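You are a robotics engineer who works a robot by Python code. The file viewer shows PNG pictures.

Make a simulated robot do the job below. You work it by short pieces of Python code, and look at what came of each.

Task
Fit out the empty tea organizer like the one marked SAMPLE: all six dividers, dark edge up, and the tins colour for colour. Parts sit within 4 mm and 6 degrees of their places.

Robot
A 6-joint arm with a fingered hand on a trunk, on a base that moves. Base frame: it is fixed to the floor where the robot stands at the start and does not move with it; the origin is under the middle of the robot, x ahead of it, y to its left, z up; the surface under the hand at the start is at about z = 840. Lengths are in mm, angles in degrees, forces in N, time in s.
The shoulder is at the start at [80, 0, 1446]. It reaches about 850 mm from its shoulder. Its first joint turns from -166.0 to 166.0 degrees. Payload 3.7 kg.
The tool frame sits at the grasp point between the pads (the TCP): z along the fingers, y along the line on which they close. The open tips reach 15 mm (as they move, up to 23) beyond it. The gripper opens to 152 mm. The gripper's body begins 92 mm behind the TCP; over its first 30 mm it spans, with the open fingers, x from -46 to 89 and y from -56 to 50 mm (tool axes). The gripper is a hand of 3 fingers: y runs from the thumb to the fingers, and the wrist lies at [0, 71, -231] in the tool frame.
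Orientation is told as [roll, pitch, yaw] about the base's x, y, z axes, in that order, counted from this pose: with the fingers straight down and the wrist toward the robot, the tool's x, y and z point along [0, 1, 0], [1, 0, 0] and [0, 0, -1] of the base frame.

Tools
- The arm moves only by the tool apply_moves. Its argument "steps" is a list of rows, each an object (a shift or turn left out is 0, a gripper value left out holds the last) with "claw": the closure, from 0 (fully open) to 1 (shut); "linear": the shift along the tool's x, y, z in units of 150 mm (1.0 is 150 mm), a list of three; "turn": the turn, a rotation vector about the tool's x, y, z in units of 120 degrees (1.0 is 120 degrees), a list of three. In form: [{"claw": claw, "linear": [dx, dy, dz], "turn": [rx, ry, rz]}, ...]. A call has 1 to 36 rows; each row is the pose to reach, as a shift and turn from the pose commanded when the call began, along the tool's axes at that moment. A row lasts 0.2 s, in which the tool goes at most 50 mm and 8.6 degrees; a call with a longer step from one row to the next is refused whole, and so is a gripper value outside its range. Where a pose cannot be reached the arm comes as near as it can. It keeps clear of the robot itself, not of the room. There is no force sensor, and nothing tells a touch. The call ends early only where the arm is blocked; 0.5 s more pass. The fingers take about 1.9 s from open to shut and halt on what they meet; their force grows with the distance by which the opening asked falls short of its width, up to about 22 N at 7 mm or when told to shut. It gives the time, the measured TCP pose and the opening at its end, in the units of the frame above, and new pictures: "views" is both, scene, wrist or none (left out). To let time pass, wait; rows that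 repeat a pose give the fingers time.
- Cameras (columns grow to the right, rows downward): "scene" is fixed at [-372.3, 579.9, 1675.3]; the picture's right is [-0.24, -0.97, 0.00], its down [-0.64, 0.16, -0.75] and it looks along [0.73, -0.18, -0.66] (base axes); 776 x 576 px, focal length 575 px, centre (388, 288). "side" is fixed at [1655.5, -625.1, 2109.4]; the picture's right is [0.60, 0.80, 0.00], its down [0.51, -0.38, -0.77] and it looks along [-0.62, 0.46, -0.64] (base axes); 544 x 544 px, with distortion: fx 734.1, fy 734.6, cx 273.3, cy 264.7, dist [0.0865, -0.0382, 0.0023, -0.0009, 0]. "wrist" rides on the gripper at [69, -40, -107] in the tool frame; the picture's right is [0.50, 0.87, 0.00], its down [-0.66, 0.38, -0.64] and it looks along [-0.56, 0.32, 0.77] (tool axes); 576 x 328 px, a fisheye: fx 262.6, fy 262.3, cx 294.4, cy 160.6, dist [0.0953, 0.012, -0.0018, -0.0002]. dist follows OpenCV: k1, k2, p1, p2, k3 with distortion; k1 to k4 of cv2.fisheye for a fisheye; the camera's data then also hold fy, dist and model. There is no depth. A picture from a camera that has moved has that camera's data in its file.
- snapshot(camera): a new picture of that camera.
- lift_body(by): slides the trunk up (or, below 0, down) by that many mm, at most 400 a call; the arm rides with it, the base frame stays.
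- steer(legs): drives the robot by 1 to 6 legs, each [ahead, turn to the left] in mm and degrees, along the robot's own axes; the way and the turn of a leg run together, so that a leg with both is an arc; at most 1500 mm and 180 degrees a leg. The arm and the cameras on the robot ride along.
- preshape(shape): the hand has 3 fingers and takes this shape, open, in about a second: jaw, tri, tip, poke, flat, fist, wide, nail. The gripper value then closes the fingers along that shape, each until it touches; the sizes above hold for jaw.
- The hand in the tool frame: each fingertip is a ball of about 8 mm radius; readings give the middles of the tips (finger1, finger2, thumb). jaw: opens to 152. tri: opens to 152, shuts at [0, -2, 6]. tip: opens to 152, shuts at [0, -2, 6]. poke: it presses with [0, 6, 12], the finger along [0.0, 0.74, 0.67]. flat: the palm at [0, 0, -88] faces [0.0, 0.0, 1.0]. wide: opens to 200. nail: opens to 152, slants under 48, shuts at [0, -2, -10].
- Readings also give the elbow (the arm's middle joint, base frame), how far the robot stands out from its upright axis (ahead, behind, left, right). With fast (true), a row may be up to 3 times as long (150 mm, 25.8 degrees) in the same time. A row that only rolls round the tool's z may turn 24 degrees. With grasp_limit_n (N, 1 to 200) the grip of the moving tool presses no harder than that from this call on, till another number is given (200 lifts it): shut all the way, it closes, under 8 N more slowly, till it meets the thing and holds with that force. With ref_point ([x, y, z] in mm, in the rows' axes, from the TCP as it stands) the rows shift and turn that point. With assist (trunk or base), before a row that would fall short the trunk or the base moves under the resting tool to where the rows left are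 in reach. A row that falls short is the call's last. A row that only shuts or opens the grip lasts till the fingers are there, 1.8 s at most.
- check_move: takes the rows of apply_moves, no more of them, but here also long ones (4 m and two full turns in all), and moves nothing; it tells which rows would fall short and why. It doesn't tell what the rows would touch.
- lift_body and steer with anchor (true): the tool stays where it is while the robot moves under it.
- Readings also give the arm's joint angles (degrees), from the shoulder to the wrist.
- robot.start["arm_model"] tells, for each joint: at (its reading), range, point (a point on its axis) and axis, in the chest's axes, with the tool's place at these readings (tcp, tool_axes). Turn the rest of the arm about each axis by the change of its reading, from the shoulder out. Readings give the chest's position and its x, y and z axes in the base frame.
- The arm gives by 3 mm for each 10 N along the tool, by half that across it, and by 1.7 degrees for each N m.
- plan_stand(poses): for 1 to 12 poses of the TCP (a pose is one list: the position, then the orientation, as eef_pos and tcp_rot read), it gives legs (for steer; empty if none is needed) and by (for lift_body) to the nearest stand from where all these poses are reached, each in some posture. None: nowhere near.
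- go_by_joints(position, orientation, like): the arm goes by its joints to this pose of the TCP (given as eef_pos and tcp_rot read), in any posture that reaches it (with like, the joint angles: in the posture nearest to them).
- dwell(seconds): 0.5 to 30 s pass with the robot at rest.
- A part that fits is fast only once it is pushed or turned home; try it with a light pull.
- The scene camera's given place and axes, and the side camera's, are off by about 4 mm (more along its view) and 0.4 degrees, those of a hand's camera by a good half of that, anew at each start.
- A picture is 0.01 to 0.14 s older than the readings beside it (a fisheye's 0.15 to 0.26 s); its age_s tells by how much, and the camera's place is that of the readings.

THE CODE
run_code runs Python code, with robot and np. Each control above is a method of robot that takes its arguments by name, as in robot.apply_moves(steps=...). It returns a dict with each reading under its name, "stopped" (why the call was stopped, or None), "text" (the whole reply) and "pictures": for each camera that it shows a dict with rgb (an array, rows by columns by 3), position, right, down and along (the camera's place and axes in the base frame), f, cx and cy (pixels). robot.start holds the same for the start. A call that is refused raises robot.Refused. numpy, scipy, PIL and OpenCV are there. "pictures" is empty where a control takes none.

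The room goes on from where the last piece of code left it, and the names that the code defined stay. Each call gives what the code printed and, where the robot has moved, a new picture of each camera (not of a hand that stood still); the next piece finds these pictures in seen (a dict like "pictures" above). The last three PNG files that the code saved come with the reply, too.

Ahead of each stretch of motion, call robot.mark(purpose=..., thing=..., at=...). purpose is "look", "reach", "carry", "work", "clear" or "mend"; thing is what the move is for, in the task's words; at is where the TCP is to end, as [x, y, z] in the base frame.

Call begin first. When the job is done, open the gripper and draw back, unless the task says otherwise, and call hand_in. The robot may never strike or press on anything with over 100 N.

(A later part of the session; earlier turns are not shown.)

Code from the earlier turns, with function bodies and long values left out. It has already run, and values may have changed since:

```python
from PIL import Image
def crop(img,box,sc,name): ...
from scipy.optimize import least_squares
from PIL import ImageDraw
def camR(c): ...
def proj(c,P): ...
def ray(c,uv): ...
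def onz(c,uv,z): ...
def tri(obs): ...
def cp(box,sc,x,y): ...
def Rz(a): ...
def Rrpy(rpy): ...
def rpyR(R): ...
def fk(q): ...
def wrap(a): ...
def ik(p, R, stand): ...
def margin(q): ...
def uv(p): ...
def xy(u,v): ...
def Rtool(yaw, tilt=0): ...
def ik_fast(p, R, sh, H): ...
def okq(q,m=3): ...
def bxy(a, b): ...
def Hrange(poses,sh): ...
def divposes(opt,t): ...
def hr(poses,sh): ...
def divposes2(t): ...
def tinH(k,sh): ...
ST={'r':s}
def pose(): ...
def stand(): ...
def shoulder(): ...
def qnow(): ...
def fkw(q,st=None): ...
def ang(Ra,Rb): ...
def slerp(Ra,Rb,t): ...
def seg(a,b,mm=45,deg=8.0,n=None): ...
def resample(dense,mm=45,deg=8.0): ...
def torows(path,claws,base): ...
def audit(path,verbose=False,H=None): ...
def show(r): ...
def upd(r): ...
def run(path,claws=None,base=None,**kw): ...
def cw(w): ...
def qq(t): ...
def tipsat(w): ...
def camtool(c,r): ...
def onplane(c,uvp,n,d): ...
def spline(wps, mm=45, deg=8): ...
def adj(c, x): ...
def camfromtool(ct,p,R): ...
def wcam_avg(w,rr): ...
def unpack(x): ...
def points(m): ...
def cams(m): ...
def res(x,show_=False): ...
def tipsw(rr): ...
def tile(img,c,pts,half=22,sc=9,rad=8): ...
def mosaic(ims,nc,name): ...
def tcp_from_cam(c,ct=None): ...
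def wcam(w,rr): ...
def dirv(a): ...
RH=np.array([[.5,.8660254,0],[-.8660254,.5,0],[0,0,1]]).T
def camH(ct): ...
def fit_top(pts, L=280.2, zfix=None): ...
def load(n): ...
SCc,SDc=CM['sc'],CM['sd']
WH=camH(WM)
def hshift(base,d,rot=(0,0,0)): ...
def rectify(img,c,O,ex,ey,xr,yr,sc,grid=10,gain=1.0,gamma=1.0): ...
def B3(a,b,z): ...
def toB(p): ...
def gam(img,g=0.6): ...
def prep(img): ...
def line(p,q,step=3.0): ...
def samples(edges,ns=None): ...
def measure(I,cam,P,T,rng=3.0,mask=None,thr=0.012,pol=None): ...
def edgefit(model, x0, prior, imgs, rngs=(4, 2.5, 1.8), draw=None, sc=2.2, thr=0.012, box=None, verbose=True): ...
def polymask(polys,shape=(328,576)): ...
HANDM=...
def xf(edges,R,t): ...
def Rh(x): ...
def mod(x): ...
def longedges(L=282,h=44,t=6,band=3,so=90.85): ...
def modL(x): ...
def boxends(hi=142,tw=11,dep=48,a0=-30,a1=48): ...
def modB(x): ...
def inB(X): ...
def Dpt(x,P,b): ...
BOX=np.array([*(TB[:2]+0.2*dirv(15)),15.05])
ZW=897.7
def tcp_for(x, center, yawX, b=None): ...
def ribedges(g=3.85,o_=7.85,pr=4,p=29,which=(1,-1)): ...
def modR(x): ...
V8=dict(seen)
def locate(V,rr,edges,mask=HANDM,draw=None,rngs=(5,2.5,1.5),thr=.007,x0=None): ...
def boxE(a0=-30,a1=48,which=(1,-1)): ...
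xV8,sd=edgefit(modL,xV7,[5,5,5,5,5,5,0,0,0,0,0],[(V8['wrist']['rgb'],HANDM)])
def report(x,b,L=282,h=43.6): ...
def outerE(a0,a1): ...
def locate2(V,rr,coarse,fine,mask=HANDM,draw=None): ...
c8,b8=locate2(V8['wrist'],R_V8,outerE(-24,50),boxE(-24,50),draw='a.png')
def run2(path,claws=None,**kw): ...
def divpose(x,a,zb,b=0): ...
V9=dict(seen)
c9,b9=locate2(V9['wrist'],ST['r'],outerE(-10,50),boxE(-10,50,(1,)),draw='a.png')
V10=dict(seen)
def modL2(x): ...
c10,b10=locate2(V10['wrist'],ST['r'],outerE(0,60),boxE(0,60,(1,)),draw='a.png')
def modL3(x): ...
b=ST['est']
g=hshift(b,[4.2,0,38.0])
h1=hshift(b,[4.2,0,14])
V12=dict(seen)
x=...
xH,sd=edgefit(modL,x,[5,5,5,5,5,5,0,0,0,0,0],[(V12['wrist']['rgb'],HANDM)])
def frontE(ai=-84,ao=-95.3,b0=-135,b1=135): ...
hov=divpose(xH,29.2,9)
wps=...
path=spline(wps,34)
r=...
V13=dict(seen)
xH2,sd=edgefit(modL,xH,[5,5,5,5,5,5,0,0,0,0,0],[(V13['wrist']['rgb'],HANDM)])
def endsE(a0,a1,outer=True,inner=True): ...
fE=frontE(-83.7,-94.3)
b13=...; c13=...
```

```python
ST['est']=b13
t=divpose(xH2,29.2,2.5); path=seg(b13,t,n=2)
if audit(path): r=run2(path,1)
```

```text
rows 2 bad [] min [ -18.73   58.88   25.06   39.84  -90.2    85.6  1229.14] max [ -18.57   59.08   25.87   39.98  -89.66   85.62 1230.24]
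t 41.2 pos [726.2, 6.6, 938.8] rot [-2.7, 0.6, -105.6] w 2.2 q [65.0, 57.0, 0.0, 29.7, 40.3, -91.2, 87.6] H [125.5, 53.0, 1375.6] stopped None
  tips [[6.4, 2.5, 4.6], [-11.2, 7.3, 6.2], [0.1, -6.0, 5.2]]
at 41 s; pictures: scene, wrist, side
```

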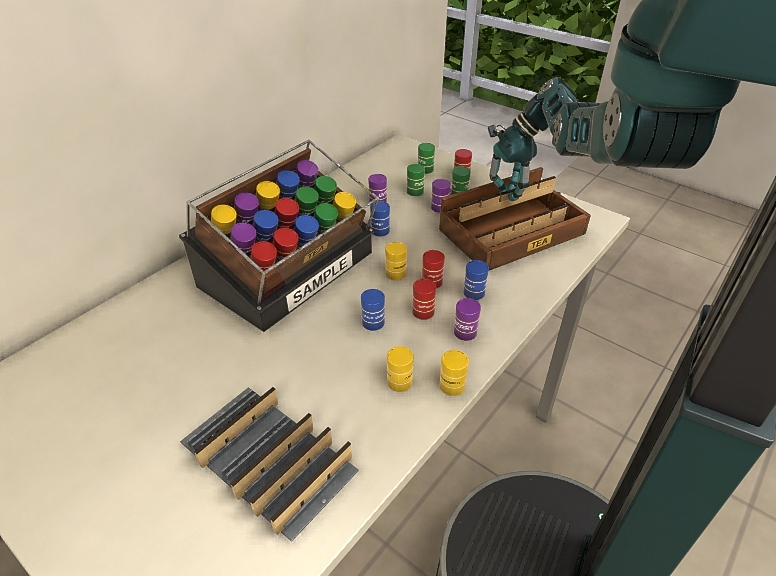

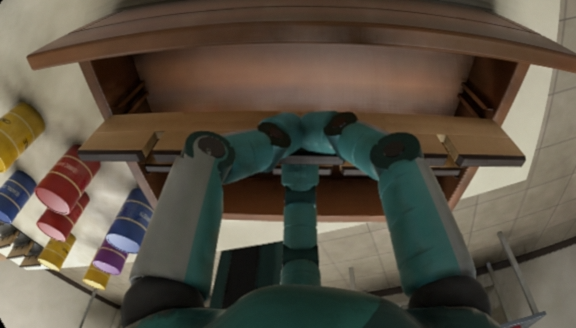

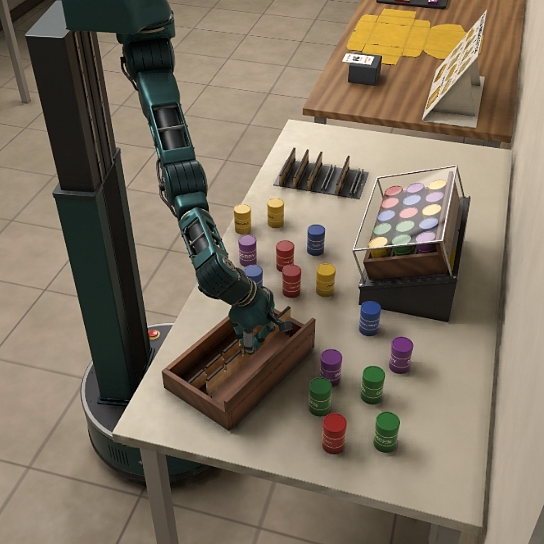

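```python
V14=dict(seen)
xH3,sd=edgefit(modL,xH2,[5,5,5,5,5,5,0,0,0,0,0],[(V14['wrist']['rgb'],HANDM)]); print(xH3)
c14,b14=locate2(V14['wrist'],ST['r'],outerE(38,60)+[fE[1]],endsE(36,62)+endsE(-75,-40)+fE+ribedges(3.48,7.32,4.04,29.33,(1,)))
report(xH3,b14); print(b14[0],rpyR(b14[1]),ST['est'][0],rpyR(ST['est'][1]))
for nm,p in (('L in',(71,141)),('L out',(58,116)),('R in',(1256,155))):
    u=cp((0,0),2.2,*p); n=np.array([*dirv(BOX[2]+90),0]); sg=1 if nm[0]=='L' else -1
    print(nm,toB(onplane(c13,u,n,n@B3(0,sg*153.3,0))))
```

```text
n 143 mad 0.14 per edge [-0.1, 0.1, 0.1, -0.2, 0.1, 0.0, -0.1, -0.0, 0.0, -0.0]
[ -0.29   4.53  -5.21   2.3    1.41  -0.29 282.    43.6    6.15   3.19  90.83]
 n 239 mad 0.11 per edge [0.1, -0.0, -0.1, 0.1, -0.2, 0.4, -0.0, 0.0, -0.1, -0.0, -0.1, 0.0, 0.1, 0.2, -0.3, 0.1, -0.1, 0.1]
 cam dev [ 3.63  0.21 -1.15 -0.02 -0.12 -0.09] [ 3.38 -0.53 -1.55  0.1  -0.14 -0.15]
(-141.0, 0, 43.6) [ 31.   141.65   4.07]
(141.0, 0, 43.6) [  29.46 -140.34    2.94]
(-141.0, 0, 0) [ 30.9  141.48  47.67]
(141.0, 0, 0) [  29.36 -140.52   46.54]
[727.15   3.07 939.42] [  -2.7     0.32 -105.68] [726.44   2.2  938.46] [  -2.78    0.07 -105.41]
L in [ 87.98 153.3  933.34]
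L out [ 95.41 153.3  933.78]
R in [  88.49 -153.3   934.58]
at 41 s; pictures: none, as the robot has not moved
```

```python
import time
ST['est']=b14
def lift(by):
    r=upd(robot.lift_body(by=by)); ST['est']=(ST['est'][0]+[0,0,by],ST['est'][1]); return r
def rest(cam='wrist'):
    time.sleep(0.6); return robot.snapshot(camera=cam)['pictures'][cam]
lift(-24); w=rest()
x,sd=edgefit(modL2,xH3,[1,5,5,5,5,5,0,0,0,0,0],[(w['rgb'],HANDM)]); print(x)
c,b=locate2(w,ST['r'],outerE(38,60)+[fE[1]],endsE(36,62)+endsE(-75,-30)+fE); report(x,b)
```

```text
t 42.2 pos [725.4, 5.0, 916.2] rot [-2.6, 0.4, -105.7] w 2.0 q [65.1, 57.3, 0.0, 29.3, 40.3, -91.2, 87.3] H [124.6, 52.5, 1352.2] stopped None
  tips [[6.4, 2.5, 4.6], [-11.2, 7.3, 6.2], [0.1, -6.0, 5.2]]
 n 58 mad 0.57 per edge [0.1, None, -0.2, -0.0, 0.8, 0.3, -0.2, -0.3]
[  0.61   5.44  -4.28   4.99  -0.74   0.28 282.    43.6    6.15   3.19  90.83]
 n 182 mad 0.14 per edge [0.0, 0.0, 0.2, -0.1, -0.3, 0.2, 0.1, -0.1, -0.0, 0.1]
 cam dev [ 3.8  -0.49 -0.53 -0.03 -0.09  0.04] [ 4.19 -0.48 -0.62 -0.02 -0.    0.01]
(-141.0, 0, 43.6) [ 33.37 140.41 -14.91]
(141.0, 0, 43.6) [  28.76 -141.31  -26.74]
(-141.0, 0, 0) [ 31.14 138.61  28.6 ]
(141.0, 0, 0) [  26.52 -143.1    16.77]
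at 42 s; pictures: scene, wrist, side
```

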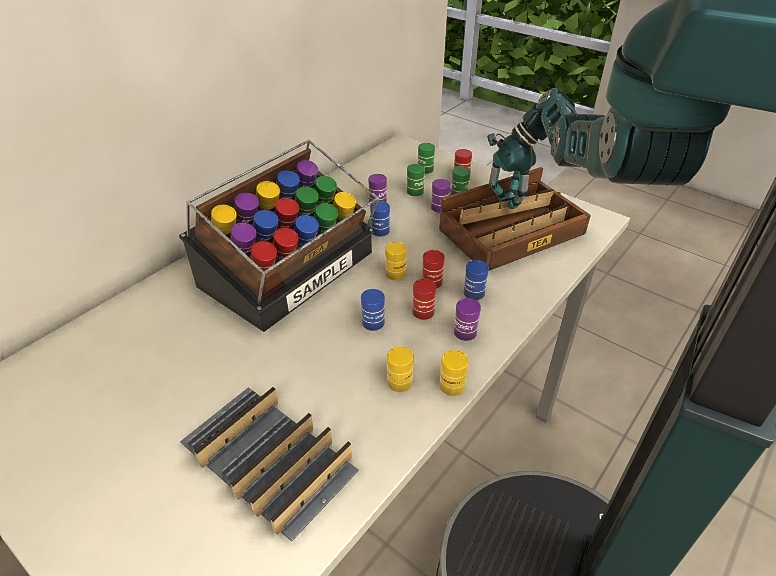

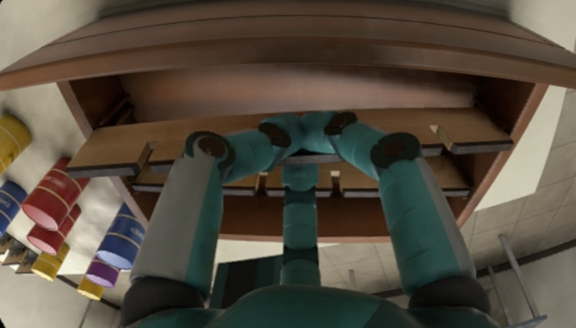

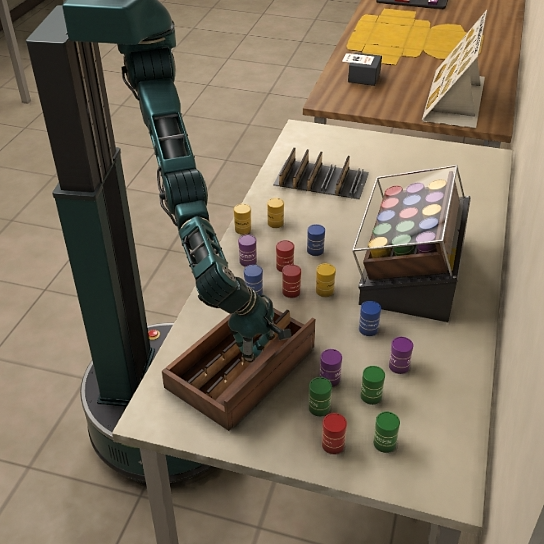

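```python
V15=dict(seen); c15,b15=c,b
best=None
x,_=edgefit(modL2,[0,4.5,-5.2,2.3,-6,0,282,43.6,6.15,3.19,90.83],[3,5,5,5,5,5,0,0,0,0,0],[(V15['wrist']['rgb'],HANDM)],rngs=(8,5,3),thr=.02,verbose=False)
xH4,sd=edgefit(modL,x,[3,5,5,5,5,5,0,0,0,0,0],[(V15['wrist']['rgb'],HANDM)],draw='a.png'); print(xH4); report(xH4,b15)
ims=[Image.fromarray(gam(V15['wrist']['rgb'],.55)).crop(b).resize((600,720),Image.BICUBIC) for b in [(55,70,155,190),(440,60,540,180)]]
mosaic(ims,2,'b.png')
ims=[Image.fromarray(gam(V15['side']['rgb'],.6)).crop((255,290,315,350)).resize((600,600),Image.BICUBIC),Image.fromarray(gam(V15['scene']['rgb'],.7)).crop((435,185,495,245)).resize((600,600),Image.BICUBIC)]
mosaic(ims,2,'c.png')
```

```text
n 136 mad 0.21 per edge [-0.3, 0.1, 0.0, -0.0, -0.1, 0.3, -0.3, -0.1, 0.8, 1.1]
[ -0.58   6.31  -3.3    2.77  -5.12  -0.55 282.    43.6    6.15   3.19  90.83]
(-141.0, 0, 43.6) [ 29.15 144.16  -4.79]
(141.0, 0, 43.6) [  27.82 -135.84  -38.24]
(-141.0, 0, 0) [ 28.6  138.99  38.5 ]
(141.0, 0, 0) [  27.27 -141.01    5.05]
at 42 s; pictures: a.png, b.png, c.png
```

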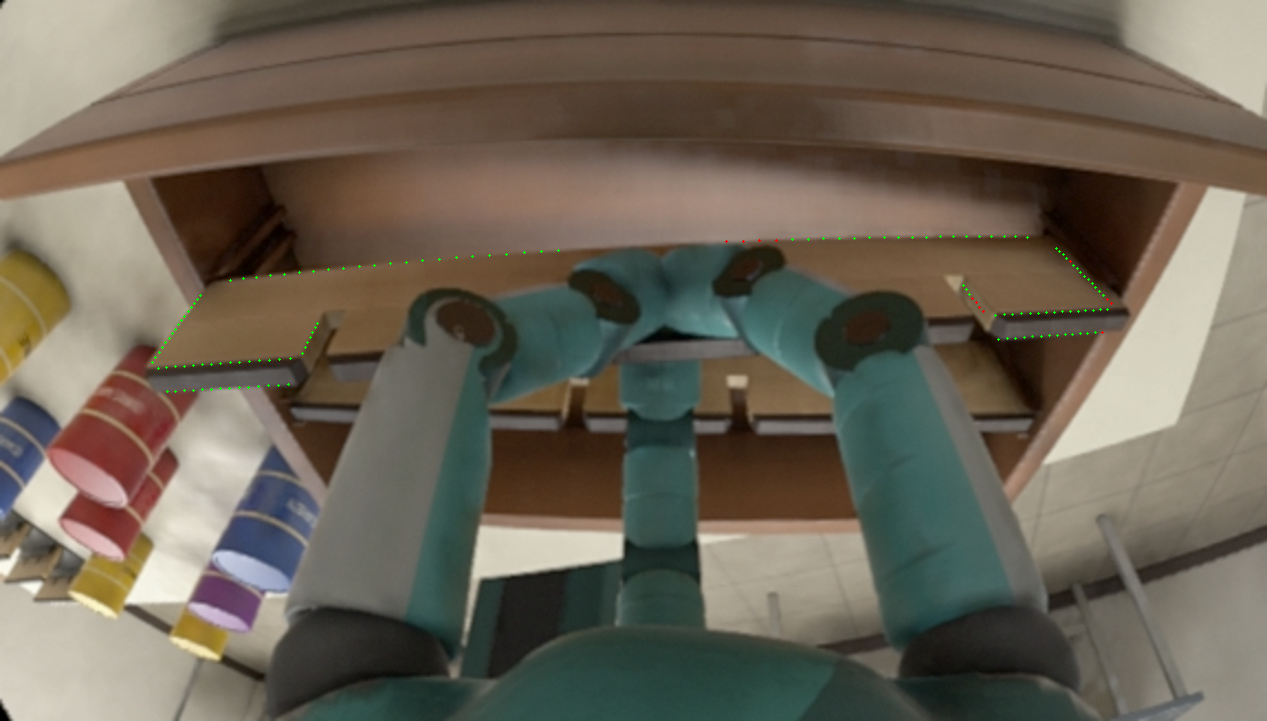

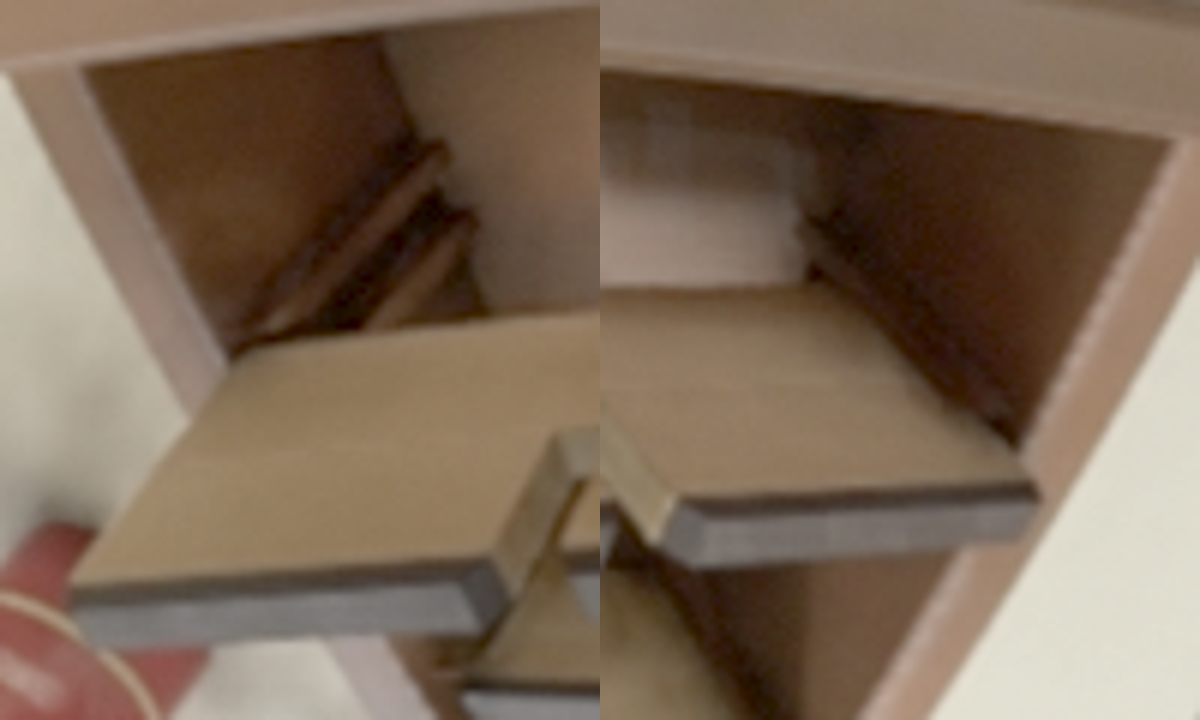

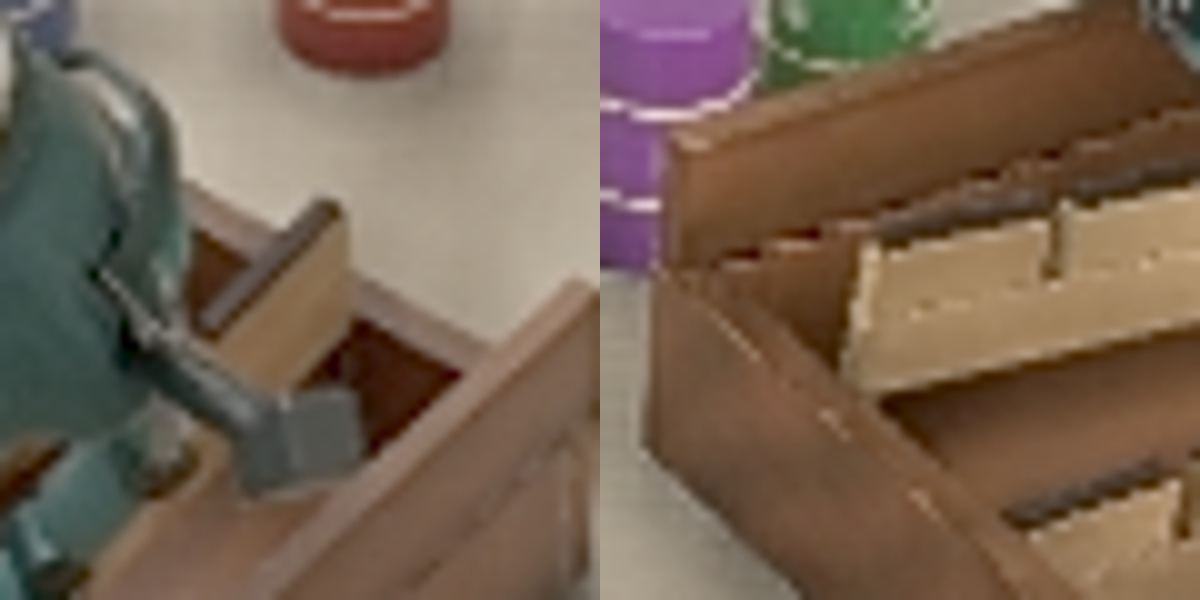

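```python
def endview(V,c,x,b,zpl=0):
    ims=[]
    for sg in (1,-1):
        O=Dpt(x,(0,-3.07,43.6),b); ex=Dpt(x,(1,-3.07,43.6),b)-O; ez=Dpt(x,(0,-3.07,44.6),b)-O
        xr=(-156,-126) if sg==1 else (126,156)
        ims.append(rectify(V['wrist']['rgb'],c,O,ex,ez,xr,(-20,14),13,grid=5,gamma=.6))
    return ims
mosaic(endview(V8,c8,xV8,b8)+endview(V14,c14,xH3,b14)+endview(V15,c15,xH4,b15),2,'a.png')
def modL4(x):
    E=longedges(*x[6:11]); E[8]=line((141,-3.07,4),(141,-3.07,9),1)
    return [(WH,xf(E,Rh(x[3:6]),x[:3]))]
xH5,sd=edgefit(modL4,xH4,[3,5,5,5,5,5,0,0,0,0,0],[(V15['wrist']['rgb'],HANDM)],rngs=(3,2,1.5)); print(xH5,sd); report(xH5,b15)
```

```text
n 128 mad 0.20 per edge [-0.3, 0.1, 0.0, -0.0, -0.1, 0.3, -0.3, -0.1, 0.1, 0.1]
[ -0.38   6.04  -3.63   2.67  -5.06  -0.59 282.    43.6    6.15   3.19  90.83] [0.24 0.12 0.15 0.14 0.1  0.07 0.   0.   0.   0.   0.  ]
(-141.0, 0, 43.6) [ 29.25 143.92  -4.62]
(141.0, 0, 43.6) [  28.11 -136.12  -37.8 ]
(-141.0, 0, 0) [ 28.78 138.79  38.68]
(141.0, 0, 0) [  27.65 -141.25    5.5 ]
at 42 s; pictures: a.png
```

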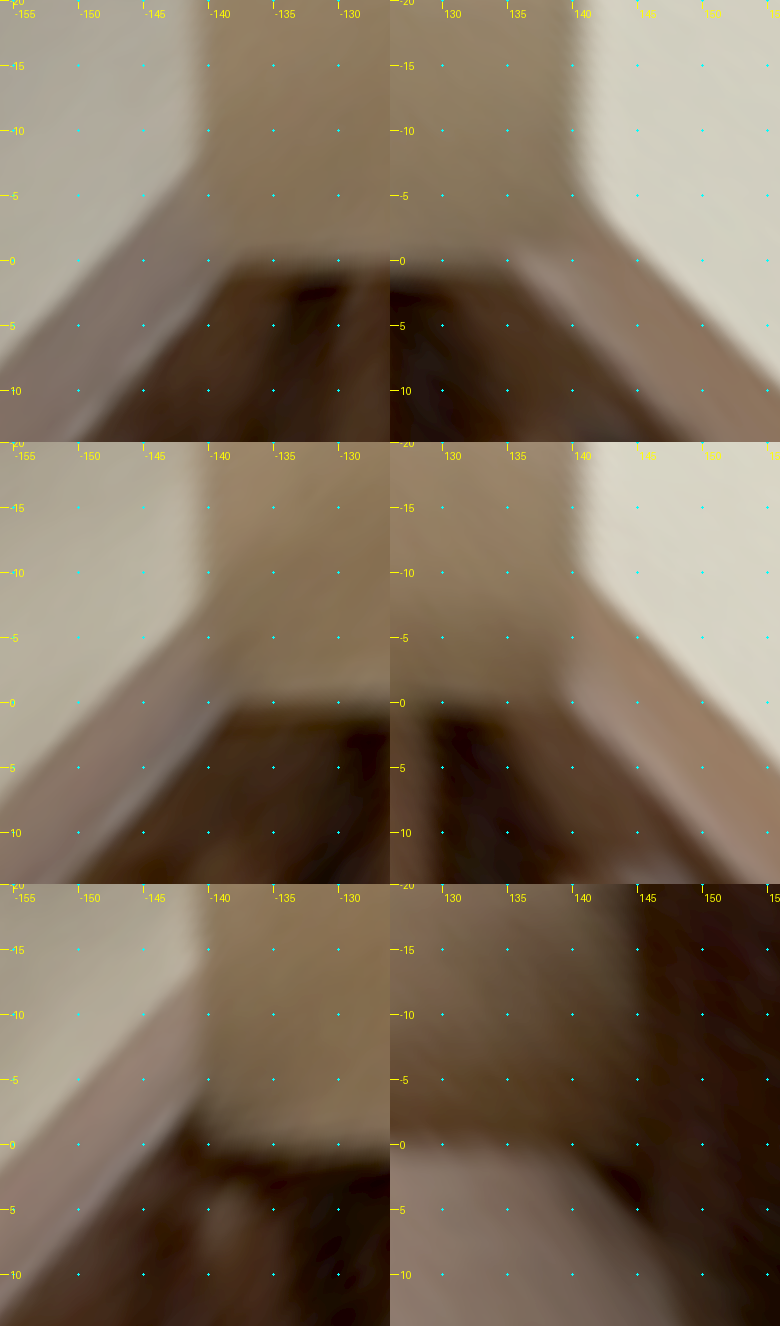

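```python
Lb=((55,70),6); Rb_=((340,60),6)
pk=[((-139.3,-3.07,0),cp(*Lb,70,608)),((-139.3,3.07,0),cp(*Lb,100,648)),((-90.83,-3.07,22),cp(*Lb,557,430)),((-90.83,-3.07,3.2),cp(*Lb,488,561)),
((139.3,-3.07,0),cp(*Rb_,1040,499)),((139.3,3.07,0),cp(*Rb_,1028,533)),((90.83,-3.07,3.2),cp(*Rb_,680,498)),((139,-3.07,43.6),cp(*Rb_,822,285)),((-139,-3.07,43.6),cp(*Lb,250,348))]
def f(x): return np.concatenate([proj(WH,Rh(x[3:6])@np.array(P)+x[:3])[0]-u for P,u in pk])
o_=least_squares(f,xH5[:6]); print(o_.x,o_.fun.reshape(-1,2)); report(o_.x,b15)
def outline(x,b):
    return [Dpt(x,P,b) for P in [(-141,0,0),(141,0,0),(141,0,43.6),(-141,0,43.6),(-141,0,0)]]
def overlay(img,c,polys,box,sc):
    I=Image.fromarray(gam(img,.7)).crop(box); I=I.resize((int(I.width*sc),int(I.height*sc)),Image.BICUBIC); d=ImageDraw.Draw(I)
    for P,col in polys:
        P=np.array(P); Q=np.vstack([np.linspace(a,b,12) for a,b in zip(P[:-1],P[1:])]); u=(proj(c,Q)-np.array(box[:2])+.5)*sc
        d.line([tuple(p) for p in u],fill=col)
    return I
pl=[(outline(xH5,b15),(0,255,0)),(outline(o_.x,b15),(0,255,255))]
mosaic([overlay(V15['scene']['rgb'],SCc,pl,(440,175,570,245),8),overlay(V15['side']['rgb'],SDc,pl,(190,300,320,410),7)],1,'a.png')
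```

```text
[ 0.93  4.42 -5.28  2.33 -4.92 -0.83] [[-0.64  0.14]
 [-0.35  0.75]
 [-0.34 -0.1 ]
 [ 0.34 -0.86]
 [ 0.79 -0.37]
 [-1.48  1.16]
 [ 0.08 -0.3 ]
 [ 0.47 -0.54]
 [ 1.16  0.22]]
(-141.0, 0, 43.6) [ 30.03 142.49  -3.4 ]
(141.0, 0, 43.6) [  30.11 -137.62  -35.94]
(-141.0, 0, 0) [ 29.84 137.46  39.91]
(141.0, 0, 0) [  29.92 -142.65    7.37]
at 42 s; pictures: a.png
```

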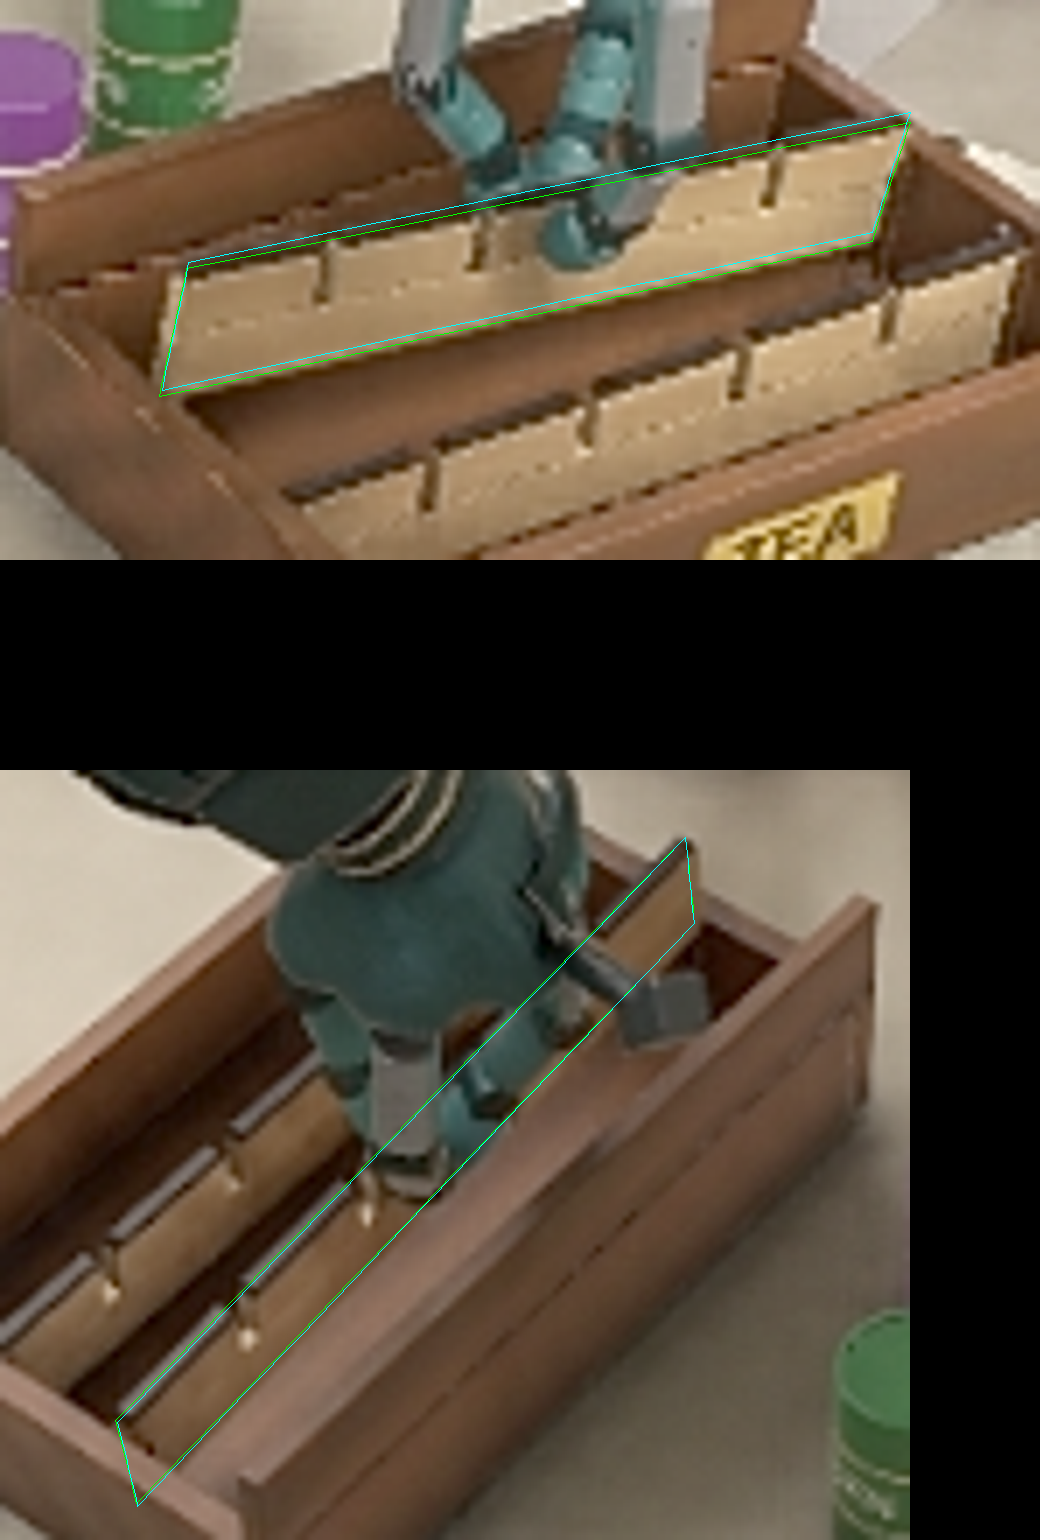

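```python
xH5,sd=edgefit(modL,[*o_.x,282,43.6,6.15,3.19,90.83],[3,3,3,3,3,3,0,0,0,0,0],[(V15['wrist']['rgb'],HANDM)],rngs=(2,1.5,1.5)); print(xH5); report(xH5,b15)
print(toB(b15[0]),toB(ST['est'][0]))
def divpose_t(x,a,zl,th,bias=0.0,L=282):
    # left bottom corner at height zl, right end lower by tilt th; centred in the slack
    t=np.radians(th); d=max(0,-(zl-L*np.sin(t))); ext=L*np.cos(t)+min(d,43.6)*np.tan(t)
    X=np.array([*(dirv(BOX[2]-90)*np.cos(t)),-np.sin(t)]); Z=np.array([*(-dirv(BOX[2]-90)*np.sin(t)),-np.cos(t)]); Rd=np.array([X,np.cross(Z,X),Z]).T
    cen=B3(a,ext/2+bias,ZW+zl)+X*L/2-Z*43.6; Rhand=Rd@Rh(x[3:6]).T
    return (cen-Rhand@x[:3],Rhand@RH.T)
path=[divpose_t(xH5,29.5,-3.4,th,-0.3) for th in (5.8,4.4,3.0,1.6,0.6)]
for p,R in path: print(toB(p),rpyR(R))
print(rpyR(ST['est'][1])); audit(path)
```

```text
n 140 mad 0.19 per edge [-0.2, 0.0, 0.1, -0.1, 0.0, 0.2, -0.2, 0.0, 0.1, -0.0]
[  0.45   5.03  -4.78   2.22  -4.94  -0.69 282.    43.6    6.15   3.19  90.83]
(-141.0, 0, 43.6) [ 29.69 142.99  -3.85]
(141.0, 0, 43.6) [  29.06 -137.12  -36.42]
(-141.0, 0, 0) [ 29.57 137.96  39.46]
(141.0, 0, 0) [  28.95 -142.15    6.89]
[ 34.12  -1.56 915.93] [ 34.46   0.29 915.42]
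[ 34.34  -2.61 918.46] [  -2.34   -0.38 -105.52]
[ 34.34  -2.32 921.98] [  -1.63   -1.58 -105.53]
[ 34.34  -1.87 925.48] [  -0.92   -2.79 -105.56]
[ 34.34  -1.24 928.96] [  -0.2   -4.  -105.6]
[ 34.34  -0.69 931.43] [   0.31   -4.86 -105.64]
[  -2.7     0.32 -105.68]
rows 5 bad [] min [ -18.43   52.31   26.9    35.34  -95.73   86.43 1171.23] max [ -16.45   58.65   44.42   39.44  -90.21   93.04 1204.52]
at 42 s; pictures: none, as the robot has not moved
```

```python
robot.mark(purpose='mend',thing='long divider',at=path[-1][0].tolist())
r=run2(path,1); w=rest()
def fitL(w,x0,mod=modL):
    x,_=edgefit(mod,x0,[3,3,3,3,5,3,0,0,0,0,0],[(w['rgb'],HANDM)],rngs=(5,3,2),thr=.02,verbose=False)
    return edgefit(mod,x,[3,3,3,3,3,3,0,0,0,0,0],[(w['rgb'],HANDM)],rngs=(2,1.5),draw='a.png')[0]
xH6=fitL(w,xH5); print(xH6)
c16,b16=locate2(w,ST['r'],outerE(38,60)+[fE[1]],endsE(36,62)+endsE(-75,-30)+fE); report(xH6,b16)
print(toB(b16[0]),rpyR(b16[1]),toB(ST['est'][0]),rpyR(ST['est'][1]))
```

```text
t 43.6 pos [725.6, 5.7, 931.3] rot [0.1, -5.2, -105.7] w 2.0 q [62.8, 51.5, 0.0, 46.2, 35.1, -96.5, 94.0] H [126.2, 53.7, 1352.3] stopped None
  tips [[6.4, 2.5, 4.6], [-11.2, 7.3, 6.2], [0.1, -6.0, 5.2]]
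 n 143 mad 0.15 per edge [-0.1, 0.1, -0.0, -0.2, 0.2, -0.0, 0.0, 0.0, 0.1, -0.2]
[  0.65   4.46  -5.25   1.66  -3.5   -0.26 282.    43.6    6.15   3.19  90.83]
 n 181 mad 0.10 per edge [0.1, -0.0, -0.1, 0.1, -0.3, 0.1, 0.1, -0.1, -0.1, 0.0]
 cam dev [ 2.58 -1.02  0.85 -0.03 -0.02  0.18] [ 3.25 -0.93  1.01 -0.03  0.11  0.2 ]
(-141.0, 0, 43.6) [ 29.57 140.26  -7.94]
(141.0, 0, 43.6) [  27.72 -141.7    -3.77]
(-141.0, 0, 0) [ 30.21 140.9   35.65]
(141.0, 0, 0) [  28.36 -141.06   39.82]
[ 33.51   0.12 929.96] [   0.04   -5.01 -105.63] [ 34.34  -0.69 931.43] [   0.31   -4.86 -105.64]
at 44 s; pictures: scene, wrist, side, a.png
```

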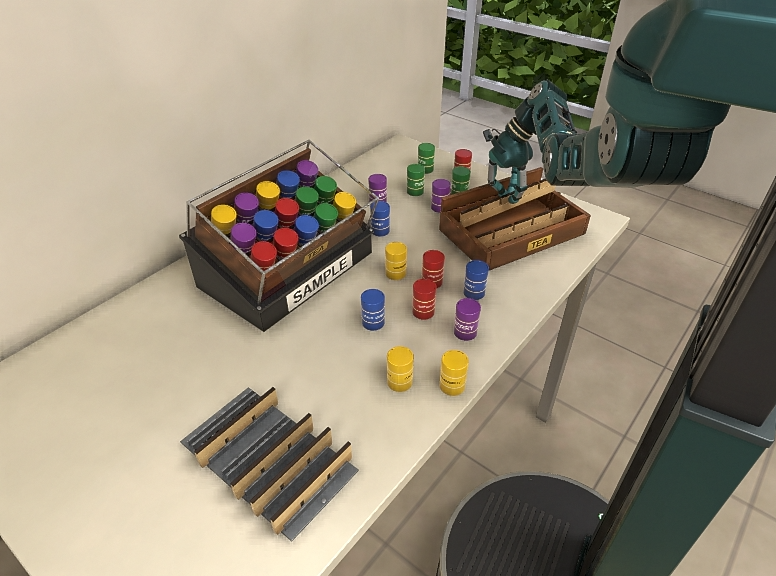

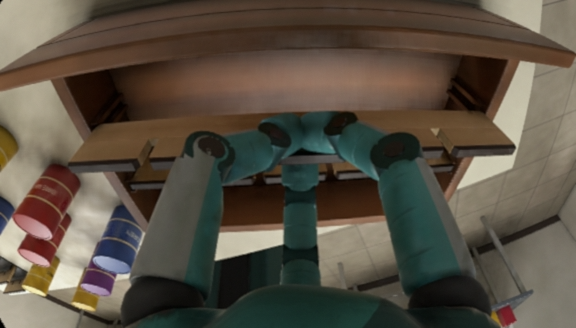

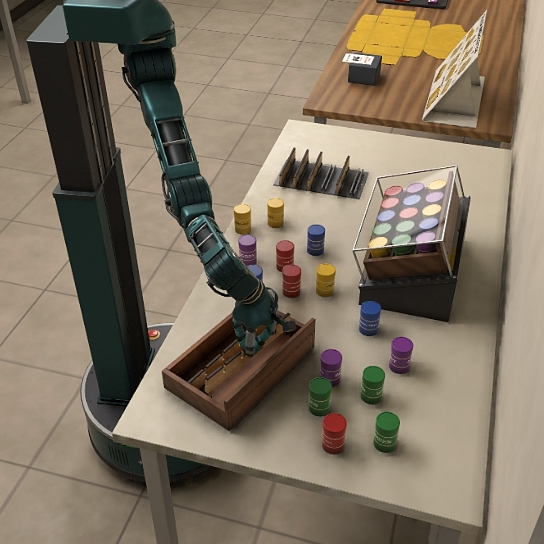

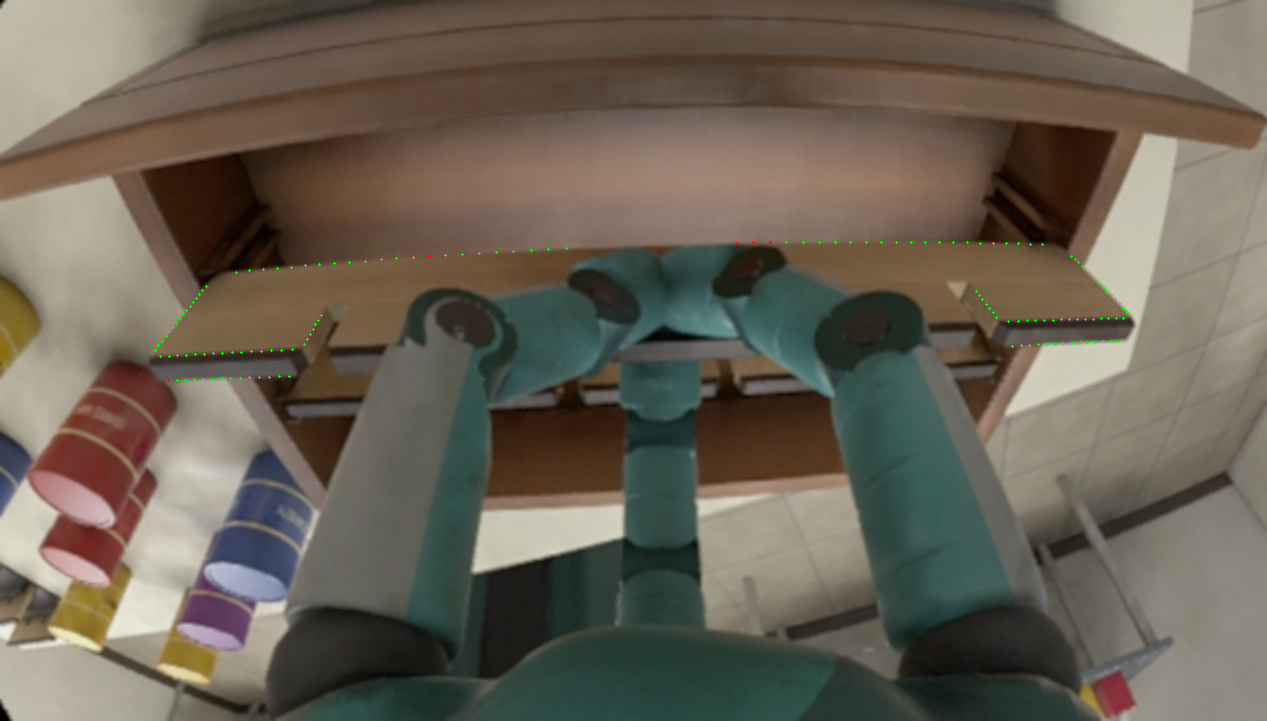

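```python
ST['est']=b16
path=[divpose(xH6,29.3,z,-0.1) for z in (-7,-11,-16,-22)]
audit(seg(path[-1],divpose(xH6,29.3,-49),8))
robot.mark(purpose='carry',thing='long divider',at=divpose(xH6,29.3,-48.5)[0].tolist())
if audit(path):
    r=run2(path,1); w=rest()
    xH7=fitL(w,xH6); print(xH7)
    c17,b17=locate2(w,ST['r'],outerE(38,60)+[fE[1]],endsE(36,62)+endsE(-75,-30)+fE); report(xH7,b17)
    print(toB(b17[0]),rpyR(b17[1]),toB(ST['est'][0]),rpyR(ST['est'][1]))
```

```text
rows 4 bad [] min [ -17.     52.18   31.66   36.13  -91.87   85.62 1170.66] max [ -16.99   53.63   39.19   36.19  -86.96   89.21 1178.07]
rows 4 bad [] min [ -17.     51.71   41.15   36.2   -96.11   90.22 1168.25] max [ -17.     51.95   44.93   36.37  -93.27   92.32 1169.49]
t 44.8 pos [725.9, 7.0, 915.3] rot [0.6, -4.0, -105.3] w 2.0 q [63.4, 51.4, 0.0, 42.7, 36.1, -93.7, 90.8] H [126.0, 53.8, 1352.3] stopped None
  tips [[6.4, 2.5, 4.6], [-11.2, 7.3, 6.2], [0.1, -6.0, 5.2]]
 n 65 mad 0.51 per edge [1.0, 0.4, -0.1, 0.2, -0.5, 0.2, None, -0.6, -0.0, -0.0]
[  0.2    5.23  -6.99   3.82  -3.02  -0.57 282.    43.6    6.15   3.19  90.83]
 n 180 mad 0.10 per edge [0.0, 0.0, -0.1, 0.1, -0.2, 0.2, 0.2, -0.0, -0.1, 0.1]
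 cam dev [ 3.98  2.   -1.91  0.02 -0.09  0.04] [ 3.88  2.02 -1.83  0.05 -0.09  0.01]
(-141.0, 0, 43.6) [ 29.06 139.59 -18.49]
(141.0, 0, 43.6) [  31.09 -142.38  -14.57]
(-141.0, 0, 0) [ 27.38 140.18  25.07]
(141.0, 0, 0) [  29.41 -141.78   28.99]
[ 33.43  -1.08 917.6 ] [   0.54   -4.11 -105.2 ] [ 33.61   0.2  913.89] [   0.33   -3.85 -105.27]
at 45 s; pictures: scene, wrist, side, a.png
```

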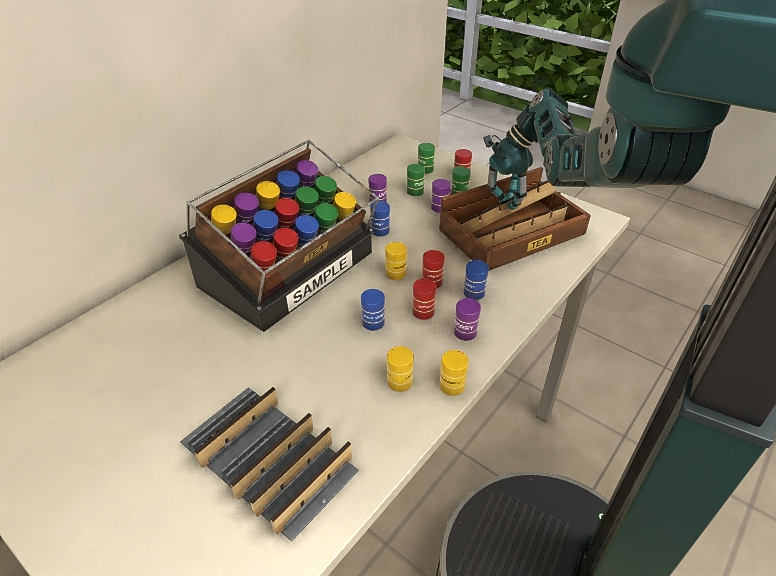

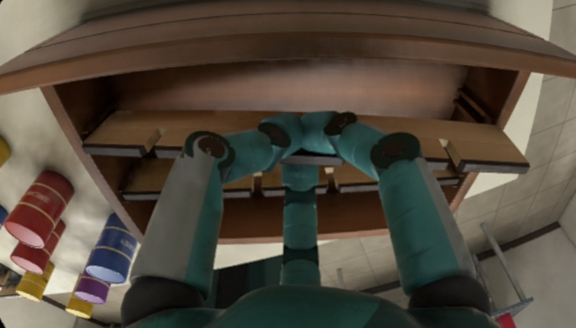

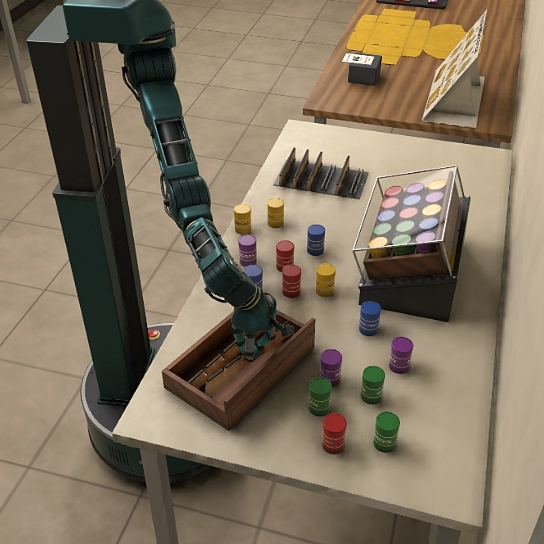

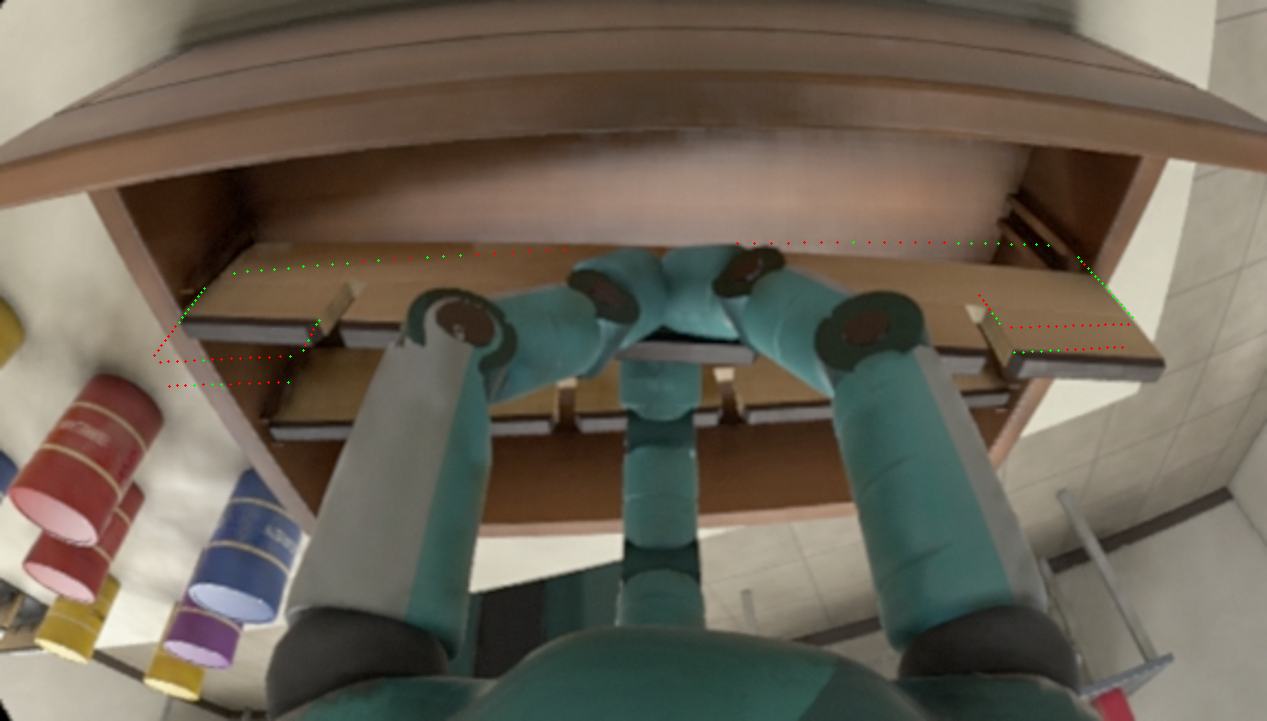

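```python
V17=dict(seen)
def fitLg(w,x0,pitches,mod=modL):
    best=None; I=prep(w['rgb'])
    for pt in pitches:
        x=np.array(x0,float); x[0]=x0[0]-11*np.radians(pt-x0[4]); x[4]=pt
        cam,ed=mod(x)[0]; P,T,_=samples(ed); q,n,ok=measure(I,cam,P,T,1.5,HANDM,.02)
        if best is None or ok.sum()>best[0]: best=(ok.sum(),x)
    return edgefit(mod,best[1],[2,2,2,2,2,2,0,0,0,0,0],[(w['rgb'],HANDM)],rngs=(2.5,2,1.5),draw='a.png')[0]
xH7=fitLg(V17['wrist'],xH6,np.arange(-8,8,.3)); print(xH7); report(xH7,b17)
ims=[Image.fromarray(gam(V17['wrist']['rgb'],.55)).crop(b).resize((600,720),Image.BICUBIC) for b in [(55,70,155,190),(440,60,540,180)]]
mosaic(ims,2,'b.png')
```

```text
n 143 mad 0.12 per edge [-0.1, 0.2, -0.1, 0.0, -0.1, 0.1, -0.0, -0.2, 0.0, -0.1]
[ -0.82   4.25  -5.55   1.24   3.71   0.12 282.    43.6    6.15   3.19  90.83]
(-141.0, 0, 43.6) [ 29.29 134.18 -36.23]
(141.0, 0, 43.6) [  28.81 -145.38    0.77]
(-141.0, 0, 0) [ 29.57 139.9    6.99]
(141.0, 0, 0) [  29.09 -139.66   43.99]
at 45 s; pictures: a.png, b.png
```

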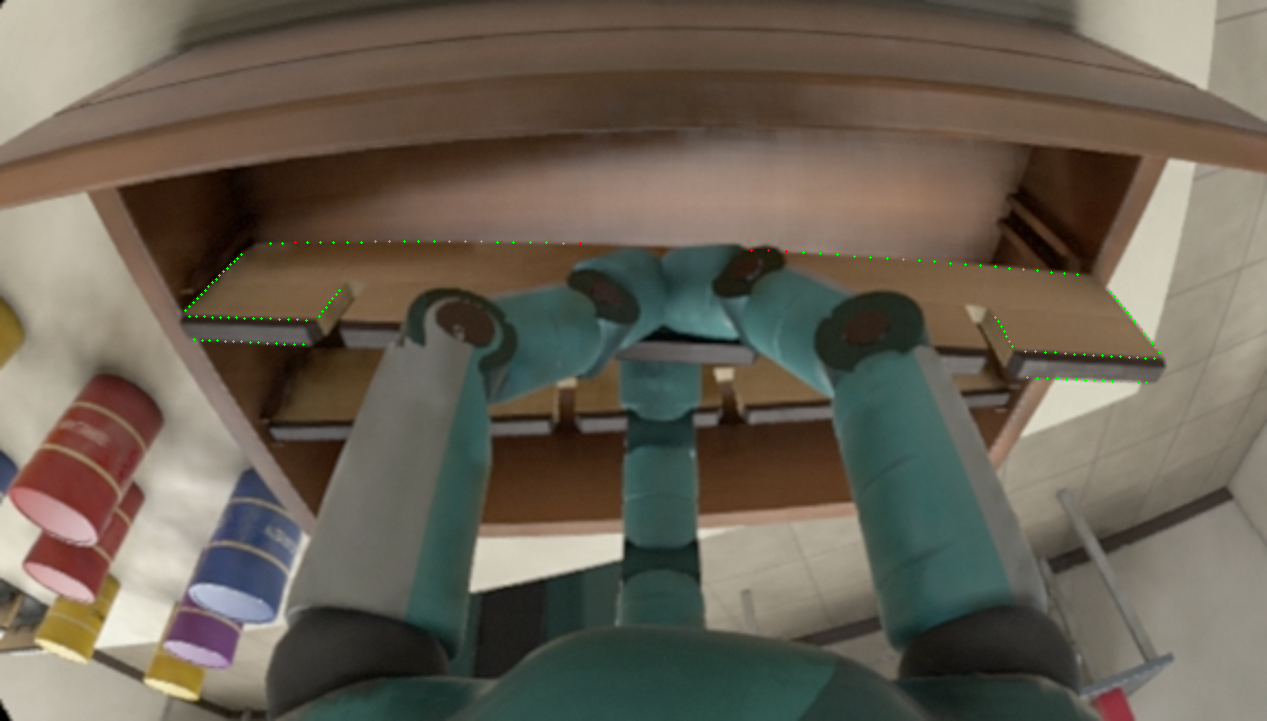

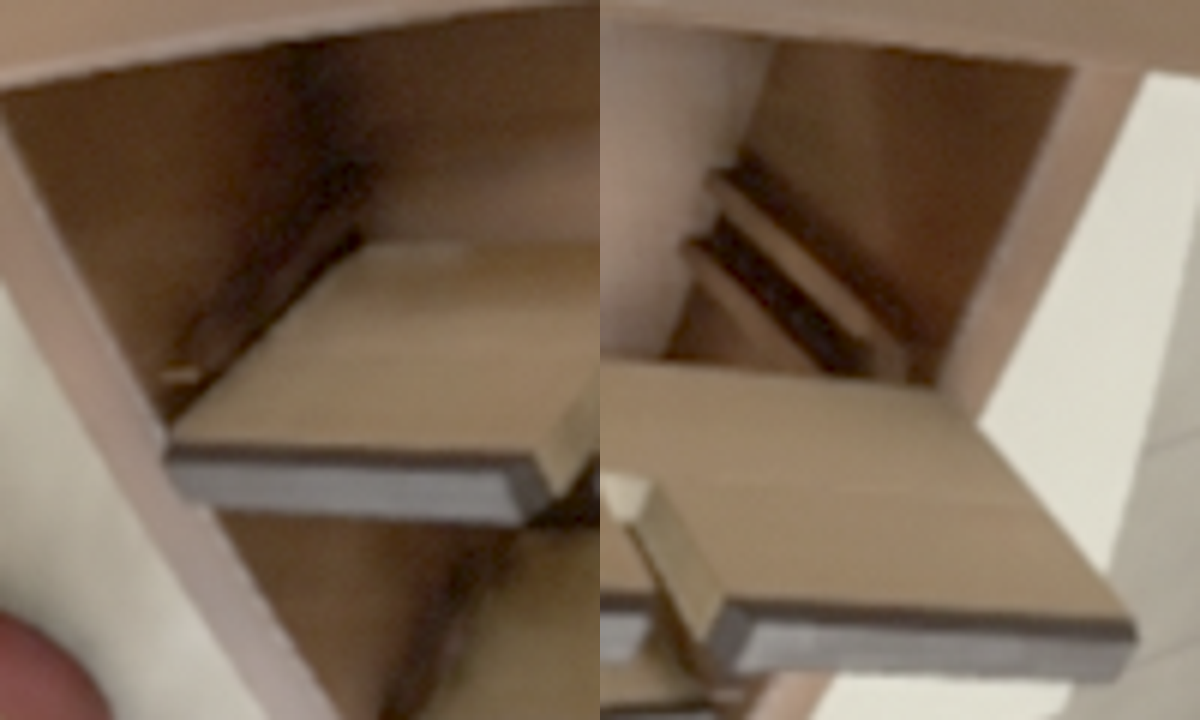

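```python
def divpose_r(x,a,br,zr,th,L=282):
    # right bottom corner at (br,zr); left end lower by th
    t=-np.radians(th)
    X=np.array([*(dirv(BOX[2]-90)*np.cos(t)),-np.sin(t)]); Z=np.array([*(-dirv(BOX[2]-90)*np.sin(t)),-np.cos(t)]); Rd=np.array([X,np.cross(Z,X),Z]).T
    cen=B3(a,br,ZW+zr)-X*L/2-Z*43.6; Rhand=Rd@Rh(x[3:6]).T
    return (cen-Rhand@x[:3],Rhand@RH.T)
ST['est']=((b17[0]+ST['est'][0])/2,b17[1])
path=[divpose_r(xH7,29.3,br,zr,th) for br,zr,th in ((-144.5,1.8,6.2),(-143,2,4.6),(-141.6,2,3.2),(-140.5,2,2.2))]
for p,R in path: print(toB(p),rpyR(R))
audit(seg(path[-1],(path[-1][0]-[0,0,44],path[-1][1]),8))
def chk(x0):
    w=rest(); x=fitLg(w,x0,x0[4]+np.arange(-9,9,.3)); print(x)
    c,b=locate2(w,ST['r'],outerE(38,60)+[fE[1]],endsE(36,62)+endsE(-75,-30)+fE); report(x,b)
    print(toB(b[0]),rpyR(b[1]),toB(ST['est'][0]),rpyR(ST['est'][1])); return x,b
if audit(path):
    robot.mark(purpose='mend',thing='long divider',at=path[-1][0].tolist())
    r=run2(path,1); xH8,b18=chk(xH7)
```

```text
[ 33.43  -0.67 922.02] [   0.17   -2.78 -105.04]
[ 33.43   0.14 926.23] [  -0.63   -1.39 -105.01]
[ 33.43   0.85 929.72] [  -1.33   -0.18 -105.  ]
[ 33.43   1.41 932.2 ] [  -1.83    0.69 -105.  ]
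rows 6 bad [4, 5] min [ -18.75   55.43   15.89   40.46  -94.18   79.87 1187.44] max [ -18.75   61.11   35.01   40.73  -83.97   88.61 1218.07]
rows 4 bad [] min [ -18.75   52.35   37.35   37.33  -95.69   89.92 1171.5 ] max [ -17.54   55.09   41.85   40.7   -94.73   90.44 1185.65]
t 45.9 pos [725.5, 7.2, 930.3] rot [-1.9, 0.9, -105.1] w 2.0 q [65.2, 54.6, 0.0, 38.1, 41.0, -95.7, 90.4] H [126.1, 53.4, 1352.3] stopped None
  tips [[6.4, 2.5, 4.6], [-11.2, 7.3, 6.2], [0.1, -6.0, 5.2]]
 n 142 mad 0.15 per edge [-0.2, 0.0, 0.1, -0.1, 0.1, 0.1, -0.1, 0.1, 0.1, -0.0]
[ -0.23   4.54  -5.21   1.55   0.96   0.05 282.    43.6    6.15   3.19  90.83]
 n 182 mad 0.11 per edge [0.0, -0.1, -0.1, 0.1, -0.2, 0.4, -0.0, 0.0, -0.1, 0.1]
 cam dev [ 4.35 -0.15 -2.08 -0.06 -0.17 -0.19] [ 3.62  0.86 -1.36 -0.22 -0.29 -0.26]
(-141.0, 0, 43.6) [ 30.34 141.1   -4.47]
(141.0, 0, 43.6) [  29.55 -140.89   -6.33]
(-141.0, 0, 0) [ 29.88 140.82  39.13]
(141.0, 0, 0) [  29.09 -141.17   37.27]
[ 33.94  -0.3  930.61] [  -1.49    0.69 -105.17] [ 33.43   1.41 932.2 ] [  -1.83    0.69 -105.  ]
at 46 s; pictures: scene, wrist, side, a.png
```

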